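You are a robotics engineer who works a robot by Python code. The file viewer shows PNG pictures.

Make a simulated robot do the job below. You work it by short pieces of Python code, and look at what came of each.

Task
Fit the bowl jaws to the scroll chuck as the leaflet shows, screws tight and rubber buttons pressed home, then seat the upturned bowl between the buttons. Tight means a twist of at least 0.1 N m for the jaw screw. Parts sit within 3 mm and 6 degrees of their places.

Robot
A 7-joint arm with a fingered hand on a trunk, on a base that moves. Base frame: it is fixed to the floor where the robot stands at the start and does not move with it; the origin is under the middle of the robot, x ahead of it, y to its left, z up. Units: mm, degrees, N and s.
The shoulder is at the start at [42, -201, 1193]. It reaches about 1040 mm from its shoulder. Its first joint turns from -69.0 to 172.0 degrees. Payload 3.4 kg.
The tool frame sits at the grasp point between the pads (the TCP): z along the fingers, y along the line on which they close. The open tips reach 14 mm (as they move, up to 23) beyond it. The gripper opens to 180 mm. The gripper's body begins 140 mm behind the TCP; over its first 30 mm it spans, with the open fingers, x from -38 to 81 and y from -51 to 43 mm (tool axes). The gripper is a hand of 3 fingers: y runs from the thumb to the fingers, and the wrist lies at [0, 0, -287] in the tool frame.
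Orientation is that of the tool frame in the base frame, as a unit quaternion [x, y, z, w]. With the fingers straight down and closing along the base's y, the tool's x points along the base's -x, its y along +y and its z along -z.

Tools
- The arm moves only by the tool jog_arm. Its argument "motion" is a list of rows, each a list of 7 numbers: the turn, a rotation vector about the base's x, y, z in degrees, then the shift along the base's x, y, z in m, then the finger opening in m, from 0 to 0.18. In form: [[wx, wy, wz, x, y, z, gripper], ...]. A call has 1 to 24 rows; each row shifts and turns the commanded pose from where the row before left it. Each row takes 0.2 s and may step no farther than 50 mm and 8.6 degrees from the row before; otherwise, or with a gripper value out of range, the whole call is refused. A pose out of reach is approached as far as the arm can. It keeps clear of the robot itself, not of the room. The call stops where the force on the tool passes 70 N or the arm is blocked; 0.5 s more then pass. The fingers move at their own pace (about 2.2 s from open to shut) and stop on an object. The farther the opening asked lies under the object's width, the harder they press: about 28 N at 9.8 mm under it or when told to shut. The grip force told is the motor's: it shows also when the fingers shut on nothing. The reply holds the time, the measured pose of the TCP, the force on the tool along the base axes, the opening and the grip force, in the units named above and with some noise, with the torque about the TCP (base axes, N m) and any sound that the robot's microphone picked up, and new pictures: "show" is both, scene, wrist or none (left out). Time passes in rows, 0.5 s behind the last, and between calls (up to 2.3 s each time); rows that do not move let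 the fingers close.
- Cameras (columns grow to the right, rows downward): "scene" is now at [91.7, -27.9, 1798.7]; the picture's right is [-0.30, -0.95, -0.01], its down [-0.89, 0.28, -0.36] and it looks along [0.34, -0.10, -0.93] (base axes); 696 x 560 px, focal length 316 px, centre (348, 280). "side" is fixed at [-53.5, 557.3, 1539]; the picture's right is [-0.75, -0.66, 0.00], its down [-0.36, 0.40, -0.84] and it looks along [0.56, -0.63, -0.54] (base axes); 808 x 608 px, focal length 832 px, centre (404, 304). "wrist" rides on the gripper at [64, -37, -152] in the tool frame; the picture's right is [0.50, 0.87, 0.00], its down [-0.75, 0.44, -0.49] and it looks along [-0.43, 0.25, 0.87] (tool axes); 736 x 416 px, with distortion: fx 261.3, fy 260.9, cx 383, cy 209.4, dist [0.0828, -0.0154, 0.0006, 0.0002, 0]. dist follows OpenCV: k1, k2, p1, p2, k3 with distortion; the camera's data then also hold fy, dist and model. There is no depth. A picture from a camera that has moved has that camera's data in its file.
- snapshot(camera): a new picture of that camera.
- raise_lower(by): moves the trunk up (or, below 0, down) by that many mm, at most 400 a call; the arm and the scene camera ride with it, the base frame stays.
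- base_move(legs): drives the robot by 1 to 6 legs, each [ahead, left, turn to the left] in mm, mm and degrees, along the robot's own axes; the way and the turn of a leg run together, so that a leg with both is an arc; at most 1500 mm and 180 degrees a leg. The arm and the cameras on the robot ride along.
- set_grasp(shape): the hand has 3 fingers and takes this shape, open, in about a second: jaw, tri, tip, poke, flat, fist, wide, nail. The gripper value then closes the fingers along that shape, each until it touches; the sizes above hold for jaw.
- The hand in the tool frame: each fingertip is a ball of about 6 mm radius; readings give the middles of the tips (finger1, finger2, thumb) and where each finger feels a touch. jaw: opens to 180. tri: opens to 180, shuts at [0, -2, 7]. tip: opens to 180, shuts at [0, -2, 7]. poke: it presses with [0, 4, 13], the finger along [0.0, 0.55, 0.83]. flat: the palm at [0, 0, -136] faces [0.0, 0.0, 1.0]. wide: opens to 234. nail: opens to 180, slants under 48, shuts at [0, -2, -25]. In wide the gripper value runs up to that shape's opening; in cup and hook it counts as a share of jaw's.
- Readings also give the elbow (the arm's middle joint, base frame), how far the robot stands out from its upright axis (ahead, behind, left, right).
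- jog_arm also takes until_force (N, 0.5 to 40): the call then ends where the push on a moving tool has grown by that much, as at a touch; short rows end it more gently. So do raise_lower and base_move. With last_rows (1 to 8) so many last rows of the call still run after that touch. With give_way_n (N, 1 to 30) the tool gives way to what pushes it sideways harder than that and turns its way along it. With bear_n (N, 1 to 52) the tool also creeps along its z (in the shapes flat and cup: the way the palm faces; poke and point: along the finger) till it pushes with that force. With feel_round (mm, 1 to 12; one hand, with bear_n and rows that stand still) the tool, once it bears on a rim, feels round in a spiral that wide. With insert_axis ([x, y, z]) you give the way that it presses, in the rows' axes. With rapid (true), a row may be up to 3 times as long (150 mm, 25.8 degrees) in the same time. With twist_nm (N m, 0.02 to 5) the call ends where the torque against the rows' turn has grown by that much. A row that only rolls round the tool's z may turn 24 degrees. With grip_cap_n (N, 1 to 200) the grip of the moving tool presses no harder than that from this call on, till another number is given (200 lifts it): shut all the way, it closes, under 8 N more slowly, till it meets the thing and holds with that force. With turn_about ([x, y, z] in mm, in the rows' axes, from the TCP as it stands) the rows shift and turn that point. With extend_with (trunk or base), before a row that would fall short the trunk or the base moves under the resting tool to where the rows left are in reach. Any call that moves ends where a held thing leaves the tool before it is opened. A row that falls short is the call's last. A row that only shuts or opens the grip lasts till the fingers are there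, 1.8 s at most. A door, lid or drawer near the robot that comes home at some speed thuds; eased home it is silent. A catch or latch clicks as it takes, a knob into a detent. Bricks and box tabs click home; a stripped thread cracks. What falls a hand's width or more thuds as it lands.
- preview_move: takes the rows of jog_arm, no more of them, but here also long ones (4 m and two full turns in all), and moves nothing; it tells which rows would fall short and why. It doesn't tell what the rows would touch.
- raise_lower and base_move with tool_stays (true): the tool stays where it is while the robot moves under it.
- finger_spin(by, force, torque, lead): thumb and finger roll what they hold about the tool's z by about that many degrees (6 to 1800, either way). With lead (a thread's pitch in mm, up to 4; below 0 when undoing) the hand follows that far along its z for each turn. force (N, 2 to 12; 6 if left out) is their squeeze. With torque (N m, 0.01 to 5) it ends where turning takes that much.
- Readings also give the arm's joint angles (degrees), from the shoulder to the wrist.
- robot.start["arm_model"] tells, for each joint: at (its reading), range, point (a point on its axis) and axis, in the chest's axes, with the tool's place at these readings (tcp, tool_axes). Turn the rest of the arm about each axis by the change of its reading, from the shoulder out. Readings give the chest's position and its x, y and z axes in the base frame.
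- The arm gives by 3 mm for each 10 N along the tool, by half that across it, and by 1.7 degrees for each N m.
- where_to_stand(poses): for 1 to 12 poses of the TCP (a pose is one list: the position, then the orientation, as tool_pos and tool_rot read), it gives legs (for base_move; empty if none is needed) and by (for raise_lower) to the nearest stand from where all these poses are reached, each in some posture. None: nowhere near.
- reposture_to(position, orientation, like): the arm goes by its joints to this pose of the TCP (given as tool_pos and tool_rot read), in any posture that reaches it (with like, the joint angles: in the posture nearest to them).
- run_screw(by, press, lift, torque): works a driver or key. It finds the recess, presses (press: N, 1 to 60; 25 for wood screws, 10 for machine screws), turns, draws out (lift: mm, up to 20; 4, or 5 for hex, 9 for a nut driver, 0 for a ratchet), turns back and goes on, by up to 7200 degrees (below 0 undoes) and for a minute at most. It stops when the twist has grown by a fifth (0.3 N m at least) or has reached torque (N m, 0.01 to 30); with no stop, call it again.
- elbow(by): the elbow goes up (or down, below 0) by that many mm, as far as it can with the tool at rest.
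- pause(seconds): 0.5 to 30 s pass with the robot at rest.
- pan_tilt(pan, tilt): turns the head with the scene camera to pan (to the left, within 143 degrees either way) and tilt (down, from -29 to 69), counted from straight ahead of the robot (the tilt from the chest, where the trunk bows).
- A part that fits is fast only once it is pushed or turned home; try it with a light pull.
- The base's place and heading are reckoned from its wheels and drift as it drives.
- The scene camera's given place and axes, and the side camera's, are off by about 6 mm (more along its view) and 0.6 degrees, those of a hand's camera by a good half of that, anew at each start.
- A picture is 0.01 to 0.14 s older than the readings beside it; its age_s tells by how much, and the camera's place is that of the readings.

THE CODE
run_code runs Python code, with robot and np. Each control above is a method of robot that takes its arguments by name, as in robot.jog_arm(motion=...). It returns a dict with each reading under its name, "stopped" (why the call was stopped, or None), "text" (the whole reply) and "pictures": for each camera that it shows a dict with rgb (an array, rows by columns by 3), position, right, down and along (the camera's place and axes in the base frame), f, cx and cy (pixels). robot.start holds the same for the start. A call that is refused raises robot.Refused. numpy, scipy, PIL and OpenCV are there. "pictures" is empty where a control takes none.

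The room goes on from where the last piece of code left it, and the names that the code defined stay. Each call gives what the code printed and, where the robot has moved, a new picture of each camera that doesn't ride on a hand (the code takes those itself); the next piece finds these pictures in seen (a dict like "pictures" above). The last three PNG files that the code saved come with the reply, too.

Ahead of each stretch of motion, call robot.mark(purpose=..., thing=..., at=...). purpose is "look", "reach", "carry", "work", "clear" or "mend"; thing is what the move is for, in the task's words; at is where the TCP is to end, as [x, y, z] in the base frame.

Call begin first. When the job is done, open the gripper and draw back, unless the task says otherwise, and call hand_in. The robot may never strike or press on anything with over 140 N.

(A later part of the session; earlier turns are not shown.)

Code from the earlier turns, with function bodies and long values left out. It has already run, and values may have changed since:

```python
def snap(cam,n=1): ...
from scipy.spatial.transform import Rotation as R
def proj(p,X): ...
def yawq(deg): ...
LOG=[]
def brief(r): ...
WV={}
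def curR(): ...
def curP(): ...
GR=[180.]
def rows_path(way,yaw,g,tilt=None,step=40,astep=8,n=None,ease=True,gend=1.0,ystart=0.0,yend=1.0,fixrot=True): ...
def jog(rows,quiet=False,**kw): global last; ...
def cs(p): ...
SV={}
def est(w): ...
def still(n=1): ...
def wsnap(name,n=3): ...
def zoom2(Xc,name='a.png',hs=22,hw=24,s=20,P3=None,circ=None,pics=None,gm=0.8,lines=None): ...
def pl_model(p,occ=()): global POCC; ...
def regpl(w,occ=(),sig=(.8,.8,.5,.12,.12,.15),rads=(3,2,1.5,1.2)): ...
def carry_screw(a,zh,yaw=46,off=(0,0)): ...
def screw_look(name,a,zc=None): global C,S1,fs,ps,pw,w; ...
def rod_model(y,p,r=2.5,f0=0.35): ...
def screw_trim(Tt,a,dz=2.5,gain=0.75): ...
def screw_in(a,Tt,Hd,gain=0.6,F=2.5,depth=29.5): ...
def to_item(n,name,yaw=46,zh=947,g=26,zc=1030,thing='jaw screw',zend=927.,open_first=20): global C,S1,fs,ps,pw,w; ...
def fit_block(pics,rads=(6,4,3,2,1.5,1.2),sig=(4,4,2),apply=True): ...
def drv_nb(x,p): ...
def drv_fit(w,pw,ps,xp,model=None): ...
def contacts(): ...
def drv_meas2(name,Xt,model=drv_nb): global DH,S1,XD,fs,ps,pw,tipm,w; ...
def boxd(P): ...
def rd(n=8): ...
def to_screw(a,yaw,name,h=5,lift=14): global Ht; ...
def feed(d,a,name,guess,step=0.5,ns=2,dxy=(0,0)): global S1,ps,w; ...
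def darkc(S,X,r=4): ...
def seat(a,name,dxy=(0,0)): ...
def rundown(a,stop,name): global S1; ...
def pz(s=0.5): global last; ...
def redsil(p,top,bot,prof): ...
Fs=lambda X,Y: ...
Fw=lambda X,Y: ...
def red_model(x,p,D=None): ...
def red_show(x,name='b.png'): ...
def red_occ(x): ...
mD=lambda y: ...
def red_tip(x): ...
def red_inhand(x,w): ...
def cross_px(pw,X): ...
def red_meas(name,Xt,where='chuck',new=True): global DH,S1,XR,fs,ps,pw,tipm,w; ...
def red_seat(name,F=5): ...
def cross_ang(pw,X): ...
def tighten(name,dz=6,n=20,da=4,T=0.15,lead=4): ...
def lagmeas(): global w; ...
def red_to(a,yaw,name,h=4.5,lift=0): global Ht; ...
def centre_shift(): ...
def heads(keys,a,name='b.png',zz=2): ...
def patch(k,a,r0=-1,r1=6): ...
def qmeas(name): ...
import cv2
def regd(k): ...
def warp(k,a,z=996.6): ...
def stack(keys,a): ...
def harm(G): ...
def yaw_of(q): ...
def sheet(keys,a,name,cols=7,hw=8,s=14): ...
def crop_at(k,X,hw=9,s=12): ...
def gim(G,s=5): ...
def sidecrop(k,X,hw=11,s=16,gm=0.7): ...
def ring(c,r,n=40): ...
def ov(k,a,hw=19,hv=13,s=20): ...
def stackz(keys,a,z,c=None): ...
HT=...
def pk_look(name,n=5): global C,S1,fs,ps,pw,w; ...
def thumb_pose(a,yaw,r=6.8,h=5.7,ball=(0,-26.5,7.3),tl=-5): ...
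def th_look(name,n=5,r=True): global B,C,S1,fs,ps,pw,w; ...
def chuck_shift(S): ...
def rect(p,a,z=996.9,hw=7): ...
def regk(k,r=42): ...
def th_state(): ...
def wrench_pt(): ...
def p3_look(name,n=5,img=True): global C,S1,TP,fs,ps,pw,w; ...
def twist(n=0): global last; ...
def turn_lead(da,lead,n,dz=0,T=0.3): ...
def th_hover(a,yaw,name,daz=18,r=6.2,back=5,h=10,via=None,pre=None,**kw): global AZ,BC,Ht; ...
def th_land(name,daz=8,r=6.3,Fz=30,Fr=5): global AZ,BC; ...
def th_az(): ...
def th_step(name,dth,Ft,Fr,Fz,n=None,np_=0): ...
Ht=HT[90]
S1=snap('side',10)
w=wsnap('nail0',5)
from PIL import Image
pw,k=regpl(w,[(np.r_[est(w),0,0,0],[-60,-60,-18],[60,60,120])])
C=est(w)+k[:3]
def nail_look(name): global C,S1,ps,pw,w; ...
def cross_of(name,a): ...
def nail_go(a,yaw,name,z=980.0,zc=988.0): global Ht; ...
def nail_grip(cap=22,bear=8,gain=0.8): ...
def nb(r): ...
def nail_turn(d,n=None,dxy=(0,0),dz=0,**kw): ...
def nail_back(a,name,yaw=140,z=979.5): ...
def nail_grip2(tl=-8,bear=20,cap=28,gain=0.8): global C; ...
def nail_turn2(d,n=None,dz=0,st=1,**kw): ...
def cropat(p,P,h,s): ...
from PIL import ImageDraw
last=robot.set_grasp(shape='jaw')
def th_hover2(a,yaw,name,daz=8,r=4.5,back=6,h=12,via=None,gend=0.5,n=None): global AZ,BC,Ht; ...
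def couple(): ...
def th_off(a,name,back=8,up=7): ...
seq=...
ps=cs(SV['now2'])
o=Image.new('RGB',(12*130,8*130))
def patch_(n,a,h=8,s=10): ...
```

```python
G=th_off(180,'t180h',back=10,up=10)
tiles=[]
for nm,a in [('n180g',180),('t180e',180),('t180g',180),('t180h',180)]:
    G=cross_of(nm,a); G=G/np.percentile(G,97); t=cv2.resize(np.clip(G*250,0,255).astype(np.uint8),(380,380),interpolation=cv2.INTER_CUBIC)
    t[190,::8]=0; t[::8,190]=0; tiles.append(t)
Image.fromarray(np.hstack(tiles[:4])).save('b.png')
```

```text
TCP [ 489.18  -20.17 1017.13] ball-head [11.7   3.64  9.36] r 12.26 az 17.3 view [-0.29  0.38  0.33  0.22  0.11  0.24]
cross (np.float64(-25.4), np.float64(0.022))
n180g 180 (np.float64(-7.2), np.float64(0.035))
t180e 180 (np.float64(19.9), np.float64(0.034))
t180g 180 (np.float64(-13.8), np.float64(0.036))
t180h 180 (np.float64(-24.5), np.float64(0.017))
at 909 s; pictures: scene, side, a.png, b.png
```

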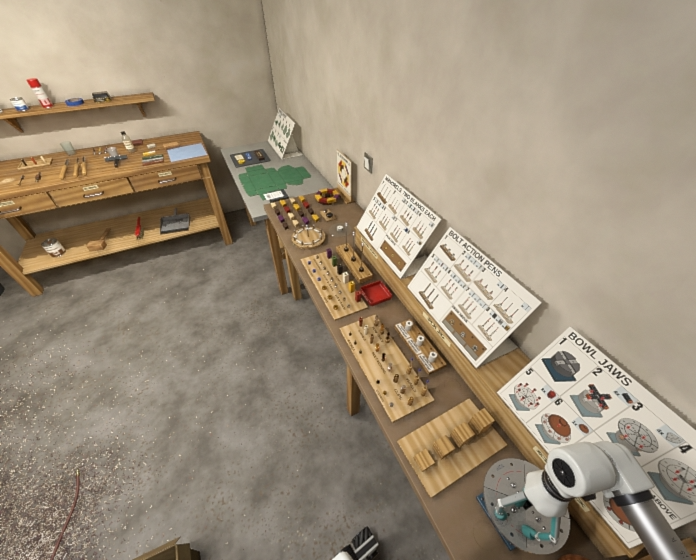

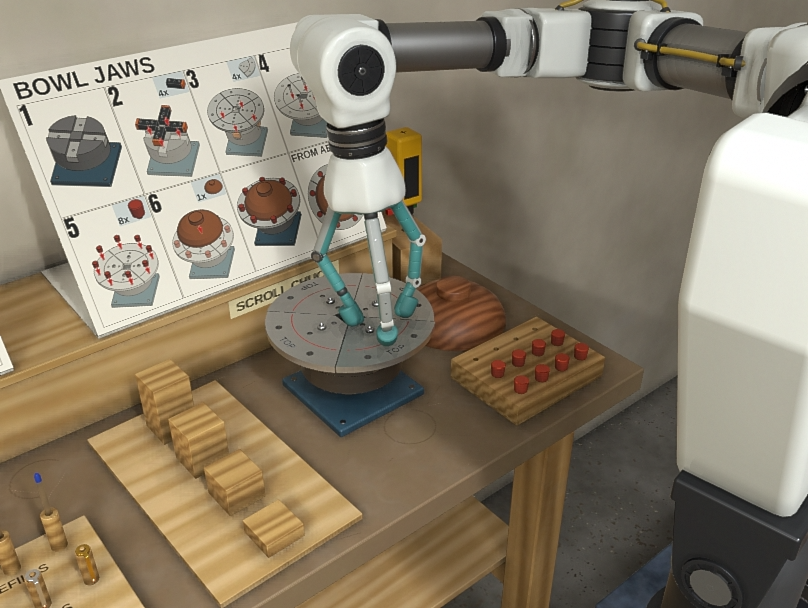

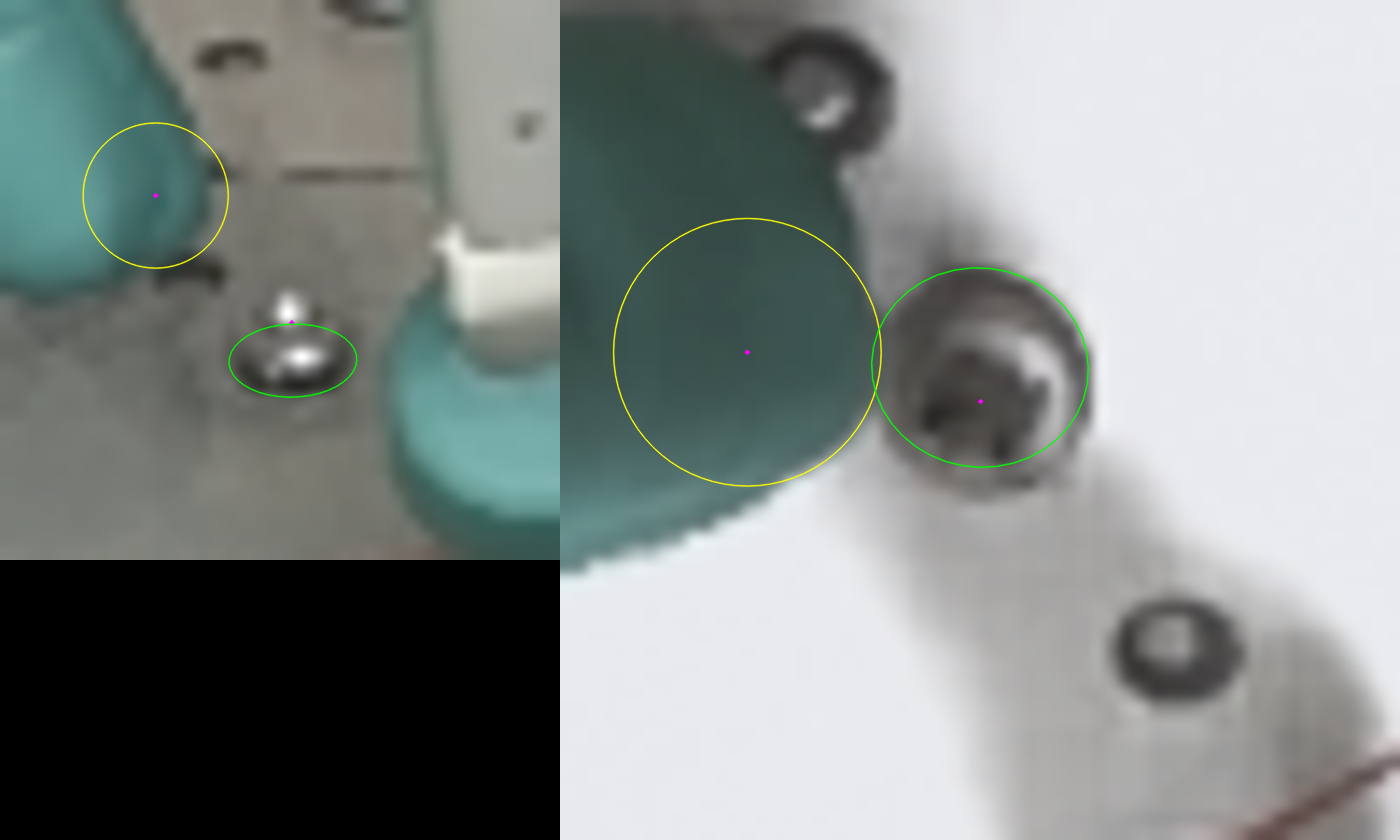

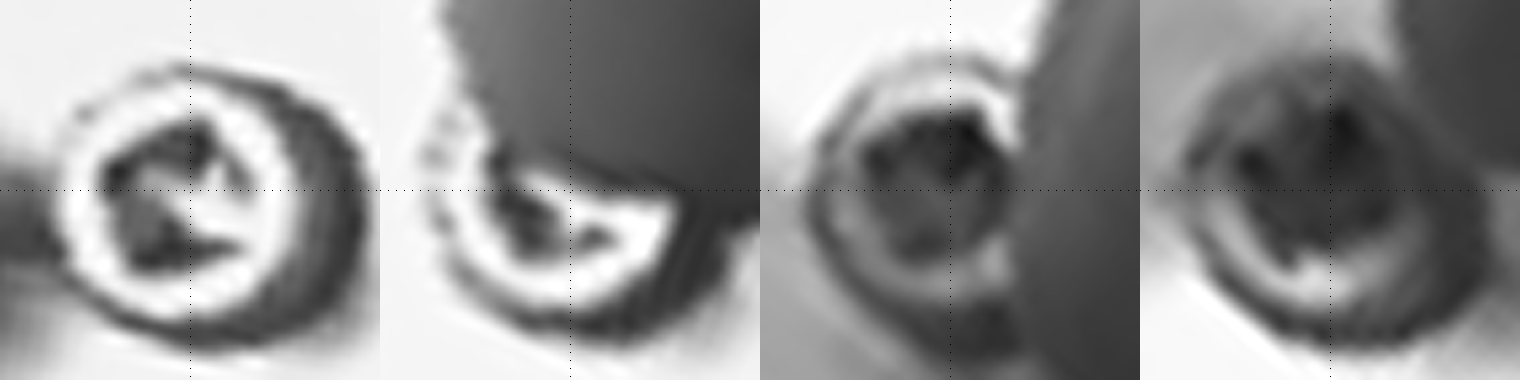

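```python
PB=np.array([0.0,0.9,7.6])
def poke_R(yaw,tl): return yawq(yaw)*R.from_euler('x',tl,degrees=True)
for tl in (38,-38):
    Rt=poke_R(180,tl); print(tl,'finger dir',Rt.apply([0,.55,.83]).round(2),'wrist',Rt.apply([0,0,-287]).round(0))
def prev(P,Rt):
    wv=(Rt*curR().inv()).as_rotvec(degrees=True); d=np.array(P)-curP(); n=8
    r=robot.preview_move(motion=[[*map(float,wv/n),*map(float,d/n/1000),0.0]]*n); return r['text']
for a,yaw in [(180,180),(180,150),(90,180),(270,180),(0,90),(0,120)]:
    Rt=poke_R(yaw,38); print(a,yaw,prev(HT[a]+[0,0,12],Rt)[:400].replace('\n',' | '))
```

```text
38 finger dir [ 0.    0.08 -0.99] wrist [  -0. -177.  226.]
-38 finger dir [-0.   -0.94 -0.32] wrist [  0. 177. 226.]
180 180 every row is in reach | fingertips at the last pose, as now bent (base frame): [[523.0, -18.0, 996.0], [477.0, -18.0, 996.0], [500.0, 14.0, 1020.0]]
180 150 every row is in reach | fingertips at the last pose, as now bent (base frame): [[517.0, -29.0, 996.0], [477.0, -6.0, 996.0], [513.0, 10.0, 1020.0]]
90 180 every row is in reach | fingertips at the last pose, as now bent (base frame): [[570.0, 15.0, 996.0], [524.0, 15.0, 996.0], [547.0, 47.0, 1020.0]]
270 180 every row is in reach | fingertips at the last pose, as now bent (base frame): [[556.0, -65.0, 996.0], [510.0, -65.0, 996.0], [533.0, -32.0, 1020.0]]
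0 90 every row is in reach | fingertips at the last pose, as now bent (base frame): [[573.0, -49.0, 996.0], [574.0, -3.0, 996.0], [606.0, -26.0, 1020.0]]
0 120 every row is in reach | fingertips at the last pose, as now bent (base frame): [[586.0, -49.0, 996.0], [563.0, -9.0, 996.0], [602.0, -13.0, 1020.0]]
at 909 s; pictures: scene, side
```

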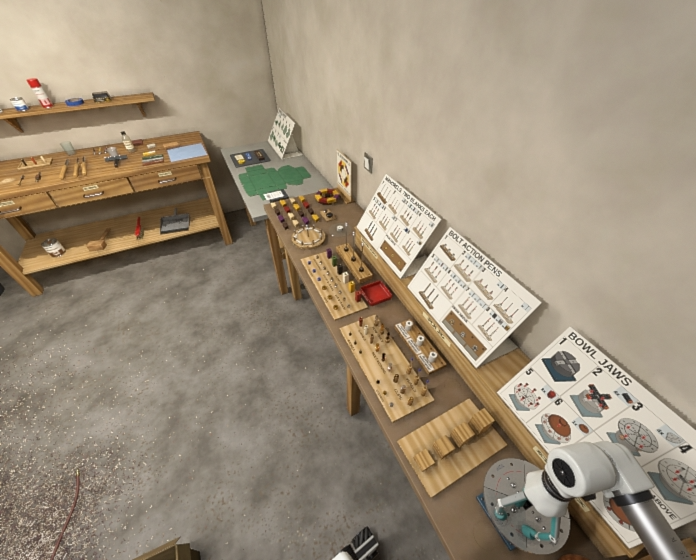

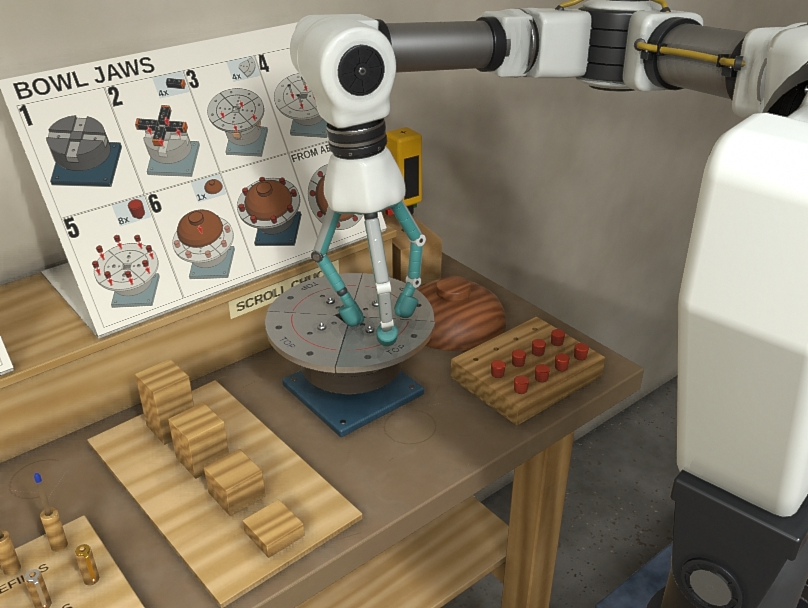

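```python
from scipy.spatial.transform import Slerp
def path6(way,Rt,gm,step=12,astep=8.0,rs=0.0,re=1.0):
    W=np.array([curP()]+[np.array(w_,float) for w_ in way]); cum=np.r_[0,np.cumsum(np.linalg.norm(np.diff(W,axis=0),axis=1))]
    wv=(Rt*curR().inv()).as_rotvec(degrees=True)
    for n in range(1,200):
        v=np.minimum(1,np.minimum(np.arange(n)+1,n-np.arange(n))/2.5) if n>3 else np.ones(n); t=np.r_[0,np.cumsum(v)]/v.sum()
        Pp=np.stack([np.interp(t*cum[-1],cum,W[:,k]) for k in range(3)],1); ty=np.clip((t-rs)/(re-rs),0,1)
        o=np.c_[np.diff(ty)[:,None]*wv,np.diff(Pp,axis=0)/1000,np.full(n,gm/1000)]
        if np.linalg.norm(o[:,3:6],axis=1).max()*1000<=step and np.linalg.norm(o[:,:3],axis=1).max()<=astep: return o.tolist()
def pk2_look(name,n=5):
    global w,S1,ps,pw,C,B,K_
    w=wsnap(name,n); S1=snap('side',10); SV[name]=S1; ps=cs(S1); pw,K_=regpl(w,[(np.r_[est(w),0,0,0],[-22,-40,-18],[22,22,120])]); C=est(w)+K_[:3]
    B=C+curR().apply(last['fingertips'][2]); d=B-Ht; tc=last.get('touch'); tcb=None
    if tc and tc[2] is not None: tcb=curR().apply(np.array(tc[2])-last['fingertips'][2]).round(1)
    print('TCP',C,'ball-head',d,'r %.1f az %.0f'%(np.hypot(*d[:2]),np.degrees(np.arctan2(d[1],d[0]))),'tip',last['fingertips'][2],'touch-ball',tcb,'view',K_)
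    zoom2(Ht+[0,0,3],hs=20,hw=30,s=14,P3=[Ht,B],circ=[(B,6)],lines=[ring(Ht-[0,0,3.8],5.3)])
def pk2_hover(a,yaw,name,tl=38,r=10,h=15,via=None,**kw):
    global Ht,ER,ET
    Ht=HT[a]; az=np.radians(yaw+270); ER=np.array([np.cos(az),np.sin(az),0]); ET=np.array([np.sin(az),-np.cos(az),0])
    Rt=poke_R(yaw,tl); Tg=Ht+ER*r+[0,0,h]-Rt.apply(PB)
    robot.mark(purpose='reach',thing='edge of the jaw screw head, with the thumb pad',at=[float(v) for v in Ht+ER*4.5+[0,0,5]-Rt.apply(PB)])
    jog(path6((via or [])+[Tg],Rt,0,**kw)+[[0,0,0,0,0,0,0.0]],quiet=True); pk2_look(name,8); print('cross',harm(rect(pw,a)))
robot.mark(purpose='reach',thing='edge of the jaw screw head, with the thumb pad',at=[502.0,-14.0,1008.0])
jog(rows_path([[497,-14,1034]],135,40,step=10),quiet=True)
last=robot.set_grasp(shape='poke'); GR[0]=0; LOG.append({k:v for k,v in last.items() if k!='pictures'}); brief(last)
pk2_hover(180,170,'p180a')
brief(last)
```

```text
tool_pos: [495.7, -13.2, 1033.7] | contact_force: [-0.1, -0.6, -0.5] | wrist_torque: [0.03, -0.01, -0.01] | opening: 0.1 | finger_force: 0.1 | fingertips: [[13.1, 8.0, -45.4], [-11.3, 7.1, -41.5], [-0.1, 6.0, 6.8]] | joint angles: [82.4, 33.3, -80.3, 103.6, -95.6, 96.8, 24.5] | rpy [ -0.11  -0.04 134.97]
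   >> stops so far: 2, the hardest at 88 N
TCP [ 502.09   -7.41 1019.74] ball-head [ 1.28 11.56 15.62] r 11.6 az 84 tip [0.1, -0.1, 8.6] touch-ball None view [-0.75 -0.01 -0.25  0.01 -0.21  0.07]
cross (np.float64(-1.8), np.float64(0.001))
tool_pos: [502.7, -7.2, 1019.7] | contact_force: [-1.1, 0.2, 0.3] | wrist_torque: [0.0, -0.01, 0.03] | opening: 0.1 | finger_force: 0.0 | fingertips: [[13.6, 7.7, -46.9], [-13.4, 7.5, -47.1], [0.1, -0.1, 8.6]] | joint angles: [61.9, 57.1, -69.7, 111.6, -85.7, 59.2, -33.7] | rpy [-37.94  -0.28 170.02]
   >> joints allow a turn about the tool's z of: [210.0, -130.0] / stops so far: 2, the hardest at 88 N
at 914 s; pictures: scene, side, a.png
```

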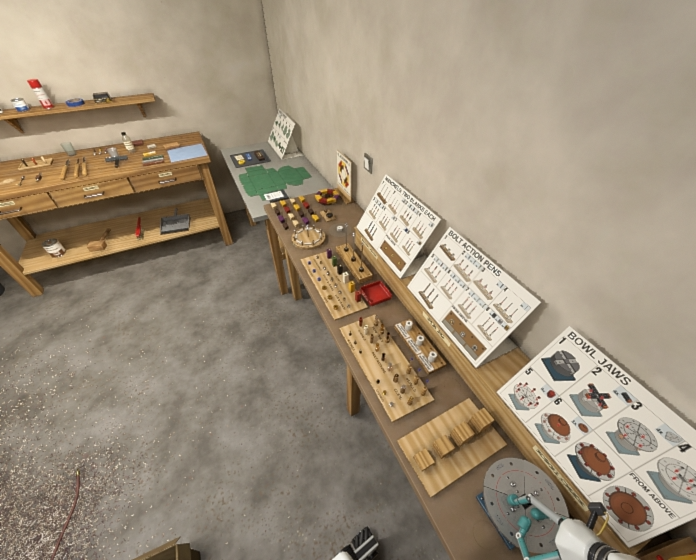

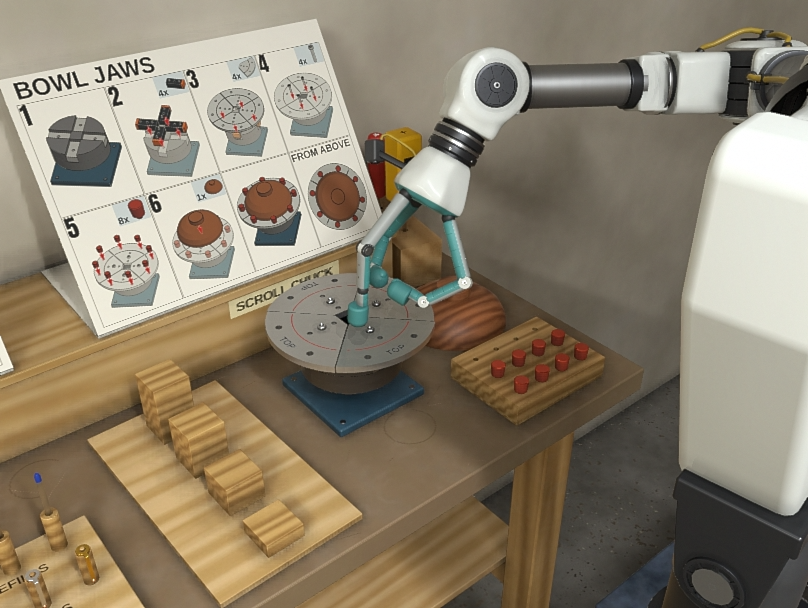

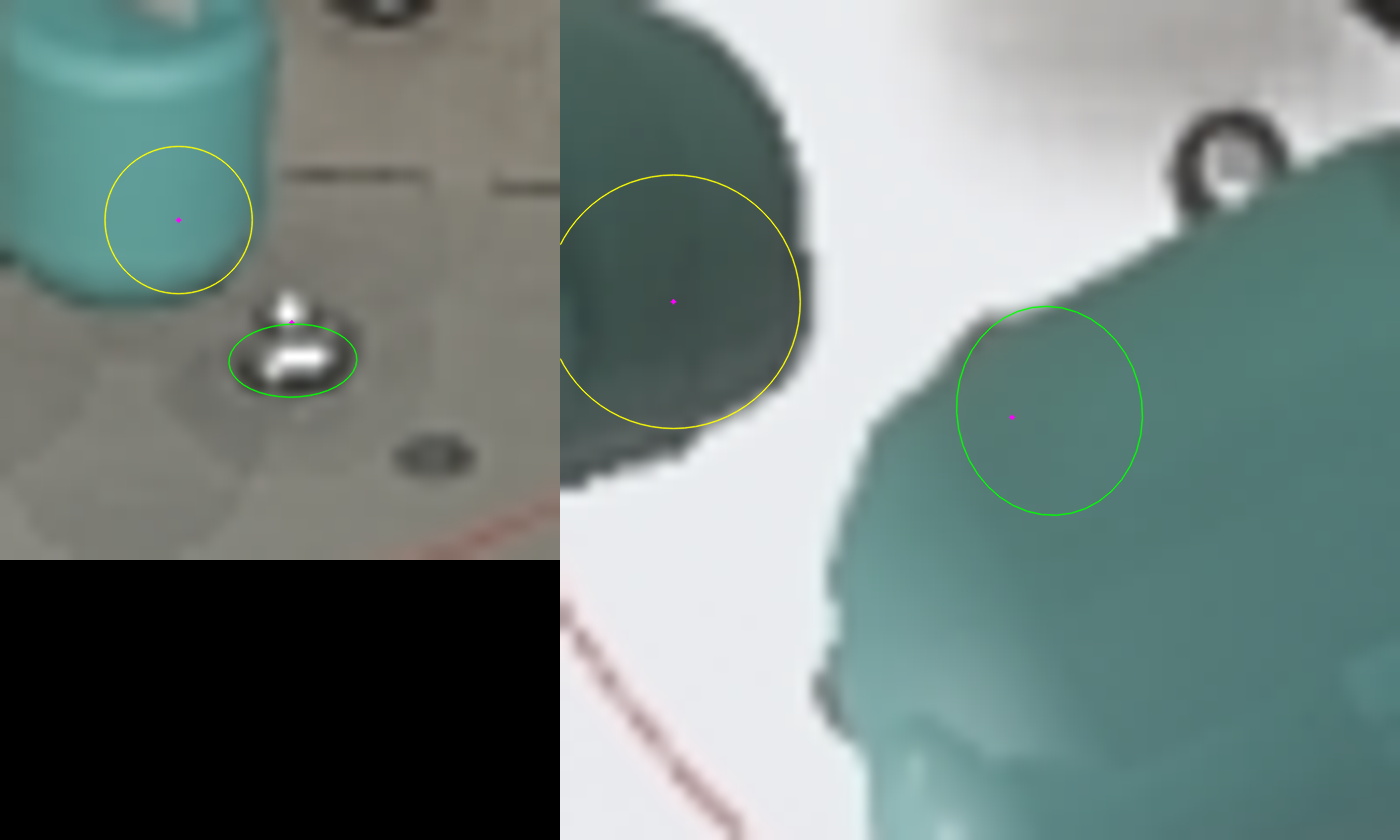

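```python
def pk2_state(np_=0):
    global last
    Fs=[np.array(last.get('mean force',last['contact_force']),float)]; Ts=[last['wrist_torque']]
    for i in range(np_):
        last=robot.pause(seconds=0.5); LOG.append({k:v for k,v in last.items() if k!='pictures'}); Fs.append(np.array(last.get('mean force',last['contact_force']),float)); Ts.append(last['wrist_torque'])
    F=np.mean(Fs,0); T=np.mean(Ts,0)*1000; z=Ht[2]-0.7-C[2]
    p=np.array([(z*F[0]-T[1])/F[2],(T[0]+z*F[1])/F[2]])+C[:2]-Ht[:2]; d=(B-Ht)[:2]; az=np.arctan2(d[1],d[0])
    er=np.array([np.cos(az),np.sin(az)]); et=np.array([np.sin(az),-np.cos(az)])
    print('F',F.round(1),'cw %.1f inward %.1f total %.0f ratio %.2f | contact by wrench r %.1f az %.0f | twist by ball %.3f, by wrench point %.3f, by Tz %.3f'%(-F[:2]@et,F[:2]@er,np.linalg.norm(F),np.hypot(*F[:2])/F[2],np.hypot(*p),np.degrees(np.arctan2(p[1],p[0])),np.cross(d,F[:2])/1000,np.cross(p,F[:2])/1000,(T[2]+np.cross((C-Ht)[:2],F[:2]))/1000))
    return F,az
def pk2_land(name,daz=15,r=4.5,Fz=25):
    az=np.arctan2(ER[1],ER[0])+np.radians(daz); BC=Ht+np.array([np.cos(az),np.sin(az),0])*r+[0,0,6.0]
    robot.mark(purpose='work',thing='jaw screw: tighten by rubbing the edge of its head',at=[float(v) for v in curP()+BC-B])
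    d=BC+[0,0,3.5]-B
    jog([[0,0,0,*map(float,d*np.array([.5,.5,.35])*0.92/1000),0.0],[0,0,0,*map(float,d*np.array([.5,.5,.65])*0.92/1000),0.0]]+still(1),quiet=True)
    pk2_look(name+'a'); e=BC-B; print('error',e)
    jog([[0,0,0,e[0]*.8/1000,e[1]*.8/1000,e[2]*.4/1000,0.0],[0,0,0,0,0,e[2]*.6/1000,0.0]]+[[0,0,0,0,0,-Fz/2.2/4000,0.0]]*4+still(3))
    pk2_look(name); return pk2_state()
F,az=pk2_land('p180b')
```

```text
TCP [ 499.98  -14.39 1014.62] ball-head [-0.82  4.57 10.49] r 4.6 az 100 tip [0.1, -0.1, 8.6] touch-ball None view [-1.37 -0.2   0.16  0.02 -0.12  0.07]
error [ 0.43 -0.08 -4.49]
tool_pos: [500.3, -15.2, 1005.3] | contact_force: [-1.5, -0.2, 12.1] | wrist_torque: [0.1, 0.0, 0.02] | opening: 0.1 | finger_force: 0.1 | fingertips: [[13.6, 7.7, -46.9], [-13.4, 7.5, -47.1], [0.0, -1.8, 8.1]] | joint angles: [59.7, 58.1, -69.8, 111.0, -85.7, 57.4, -36.1] | rpy [-38.21  -0.08 169.95]
   >> mean force: [-0.84, -0.73, 11.72] / touch: [-, -, [-0.3, -0.8, 9.9]] / joints allow a turn about the tool's z of: [210.0, -130.0] / stops so far: 2, the hardest at 88 N
TCP [ 500.48  -15.19 1005.27] ball-head [-0.21  4.84  2.62] r 4.8 az 92 tip [0.0, -1.8, 8.1] touch-ball [-0.2  0.4 -2. ] view [-0.29 -0.19  0.09  0.08 -0.16  0.16]
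F [-0.8 -0.7 11.7] cw 0.9 inward -0.7 total 12 ratio 0.09 | contact by wrench r 7.6 az 95 | twist by ball 0.004, by wrench point 0.007, by Tz 0.020
at 917 s; pictures: scene, side, a.png
```

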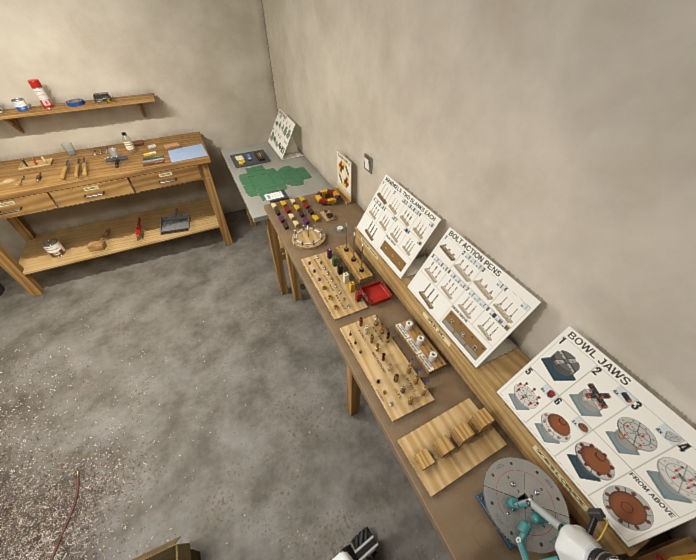

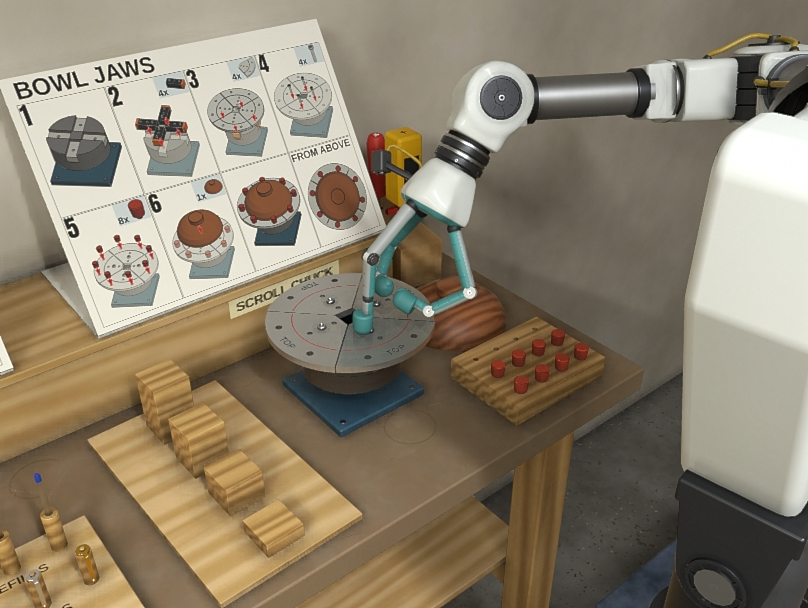

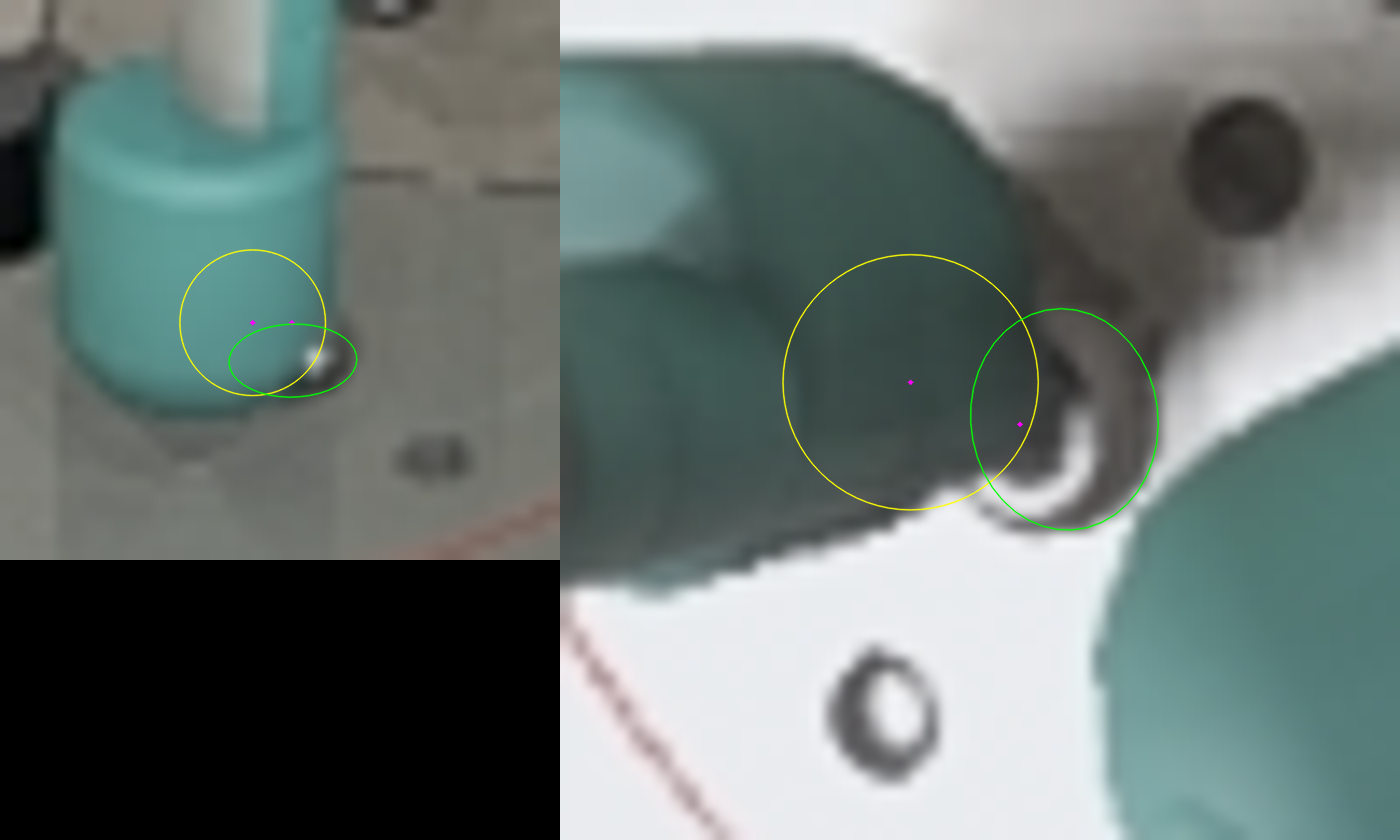

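```python
KP=np.array([1.5,1.5,1.6])
def pk2_push(name,Ft,Fr,Fz,n=6,lead=0,np_=0,dth=0):
    F=np.array(last.get('mean force',last['contact_force']),float); d=(B-Ht)[:2]; az=np.arctan2(d[1],d[0])-np.radians(lead)
    er=np.array([np.cos(az),np.sin(az)]); et=np.array([np.sin(az),-np.cos(az)]); F1=np.r_[-Ft*et+Fr*er,Fz]; sh=-(F1-F)/KP
    s=np.arange(n+1)/n; S=np.c_[s,s,np.minimum(1,s*1.5)]; D=np.diff(S,axis=0)*sh; P0=curP()
    kw=dict(turn_about=[float(v) for v in Ht-C]) if dth else {}
    jog([[0,0,dth/n,*map(float,x/1000),0.0] for x in D]+still(3),quiet=True,**kw)
    if last['stopped']: print(last['stopped'])
    pk2_look(name); F2,az2=pk2_state(np_); print('shift',sh,'dF',(F2-F).round(1),'moved',(curP()-P0).round(1),'touch',last.get('touch')); return F2,az2
F,az=pk2_push('p180c',10,4,42)
```

```text
TCP [ 502.29  -13.46 1000.46] ball-head [ 2.29 10.13  0.27] r 10.4 az 77 tip [0.1, -5.9, 8.6] touch-ball [-0.2  5.5 -4.7] view [-1.07  0.38  0.13  0.1  -0.22  0.17]
F [-10.    1.1  37.2] cw 10.0 inward -1.1 total 39 ratio 0.27 | contact by wrench r 16.2 az 81 | twist by ball 0.103, by wrench point 0.162, by Tz 0.163
shift [  6.22  -2.86 -18.93] dF [-9.1  1.8 25.5] moved [ 2.7  2.  -5.1] touch [None, None, [-1.0, -7.0, 15.6]]
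at 919 s; pictures: scene, side, a.png
```

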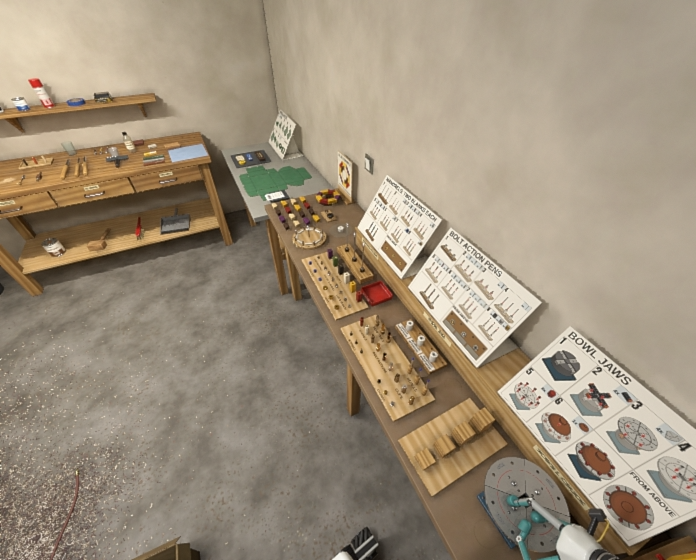

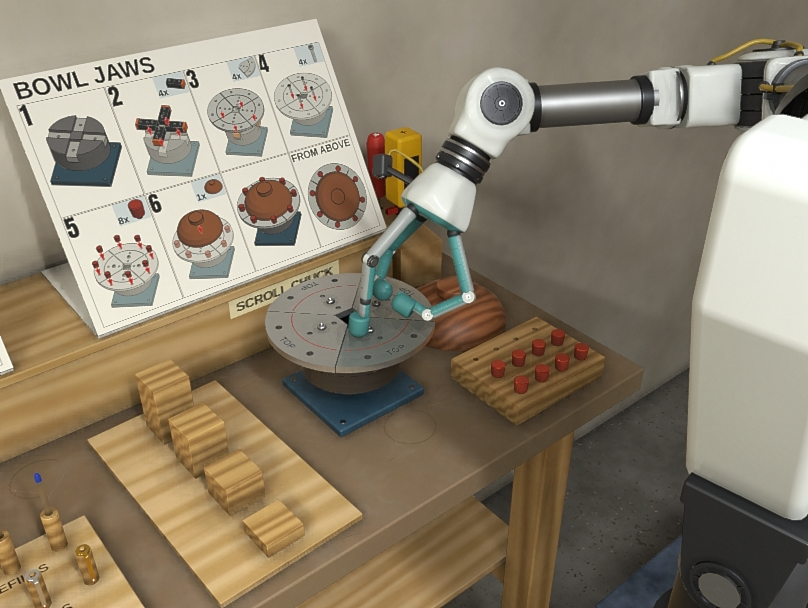

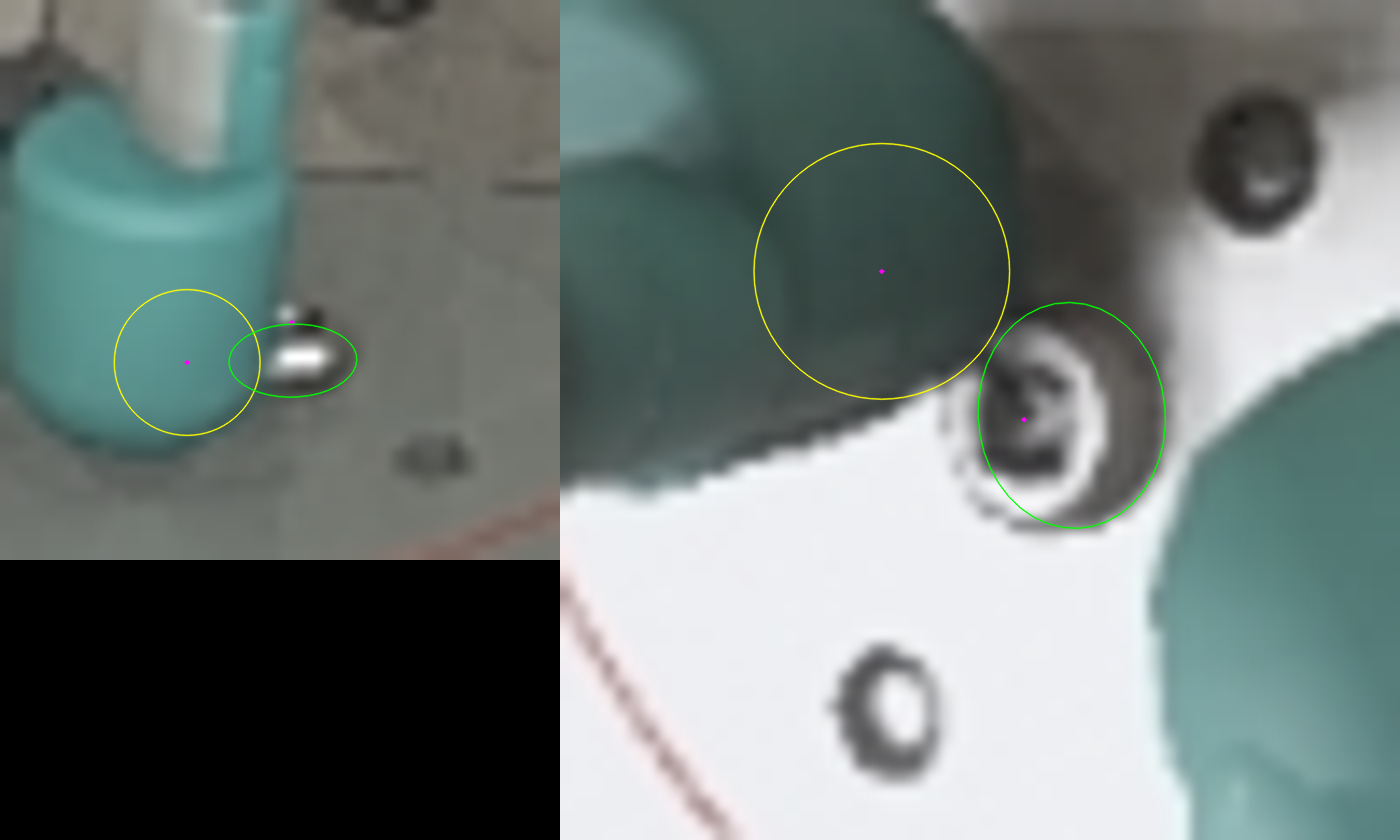

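```python
F=np.array(last.get('mean force',last['contact_force']),float); d=F/np.array([1.5,1.5,1.45])
robot.mark(purpose='clear',thing='jaw screw',at=[float(v) for v in curP()+[0,0,20]])
jog([[0,0,0,*map(float,d/3000),0.0]]*3+[[0,0,0,0,0,0.008,0.0]]*2+still(1))
```

```text
tool_pos: [500.7, -16.8, 1021.0] | contact_force: [-1.0, -0.4, -0.2] | wrist_torque: [-0.01, 0.01, 0.01] | opening: 0.1 | finger_force: 0.1 | fingertips: [[13.6, 7.7, -46.9], [-13.4, 7.5, -47.1], [0.0, 1.3, 6.3]] | joint angles: [62.1, 58.6, -69.9, 112.0, -84.6, 58.9, -34.8] | rpy [-37.95  -0.13 170.09]
   >> joints allow a turn about the tool's z of: [210.0, -130.0] / stops so far: 2, the hardest at 88 N
at 921 s; pictures: scene, side
```

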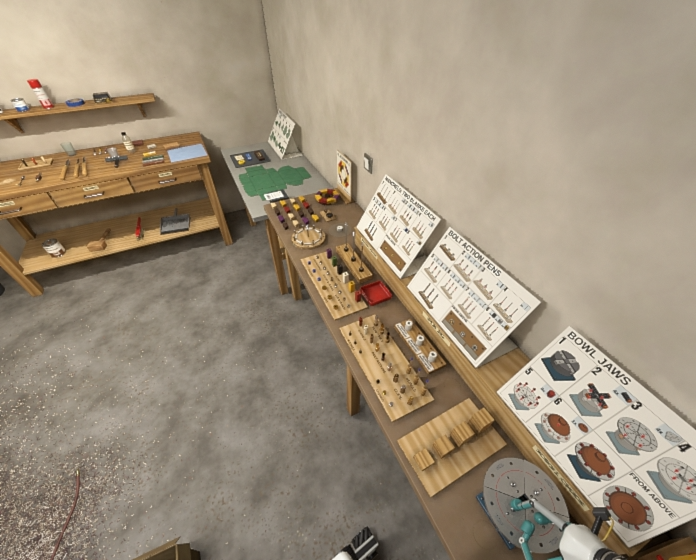

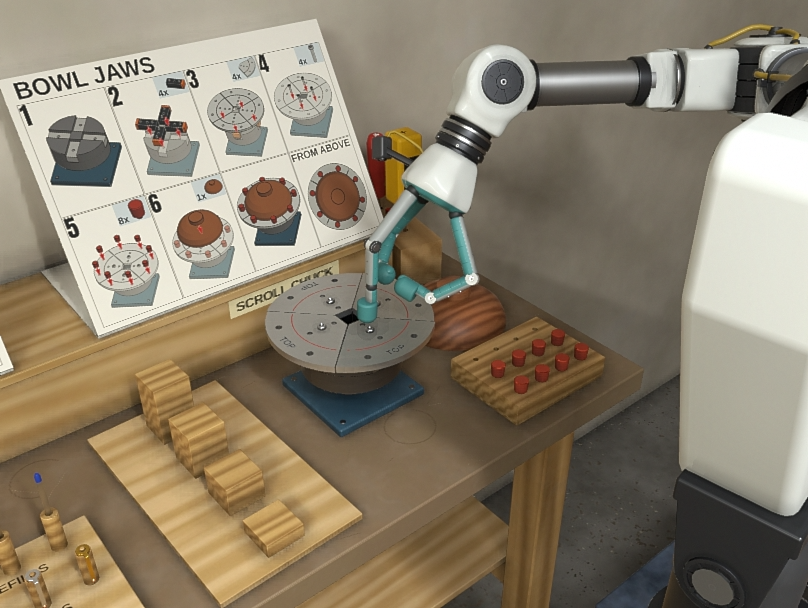

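```python
names=[('r270a',270),('r270b',270),('r270c',270),('r180a',180),('r180c',180),('r180h',180),('r90a',90),('r90c',90),('r0a',0),('r0c',0),('r0h',0),('r0n',0)]
o=Image.new('RGB',(1560,1040))
for i,(n,a) in enumerate(names):
    x,y=260*(i%6),520*(i//6)
    im=cropat(cs(SV[n]),HT[a]+[0,0,7],16,260/32); ImageDraw.Draw(im).text((3,3),n,fill=(255,255,0)); o.paste(im,(x,y))
    o.paste(cropat(WV[n],HT[a]+[0,0,3],13,10),(x,y+260))
o.save('a.png')
```

```text
at 921 s; pictures: a.png
```

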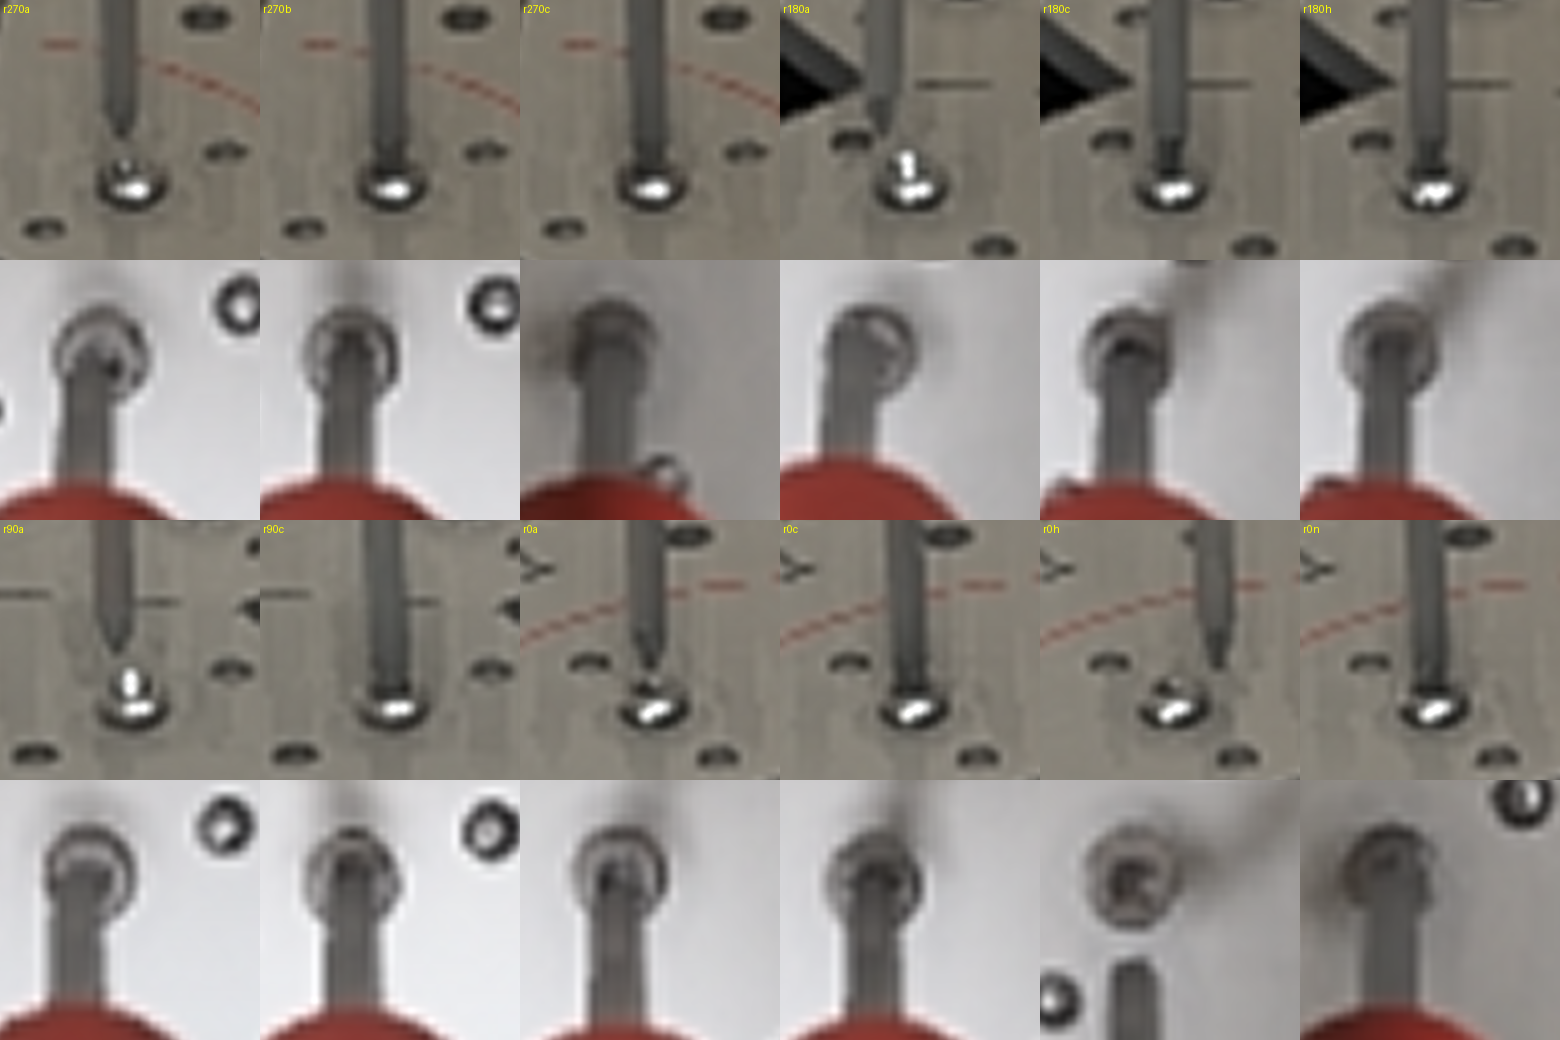

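```python
o=Image.new('RGB',(14*112,8*112))
for j,(pre,a,n) in enumerate([('st',180,12),('su',180,14),('sv',180,8),('sw',90,13)]):
    yy=[]
    for i in range(n):
        nm=pre+str(i); im=cropat(cs(SV[nm]),HT[a]+[0,0,0.5],8,7); w_=WV[nm]
        y=np.degrees(np.arctan2(w_['right'][1],w_['right'][0])); yy.append(round(y))
        ImageDraw.Draw(im).text((2,2),'%s %d'%(nm,y),fill=(255,255,0)); o.paste(im,(112*i,224*j))
        G=rect(regpl(w_,[(np.r_[est(w_)-[0,0,60],0,0,0],[-25,-25,-100],[25,25,160])])[0],a); G=G/np.percentile(G,97)
        o.paste(Image.fromarray(cv2.resize(np.clip(G*250,0,255).astype(np.uint8),(112,112),interpolation=cv2.INTER_CUBIC)),(112*i,224*j+112))
    print(pre,yy)
o.save('a.png')
```

```text
st [-81, -91, -101, -110, -120, -131, -140, -150, -160, -170, 179, 169]
su [167, 164, 162, 160, 157, 155, 152, 150, 147, 145, 142, 140, 137, 135]
sv [-179, 171, 161, 151, 141, 131, 121, 111]
sw [-120, -128, -136, -144, -152, -160, -168, -176, 176, 168, 160, 152, 144]
at 921 s; pictures: a.png
```

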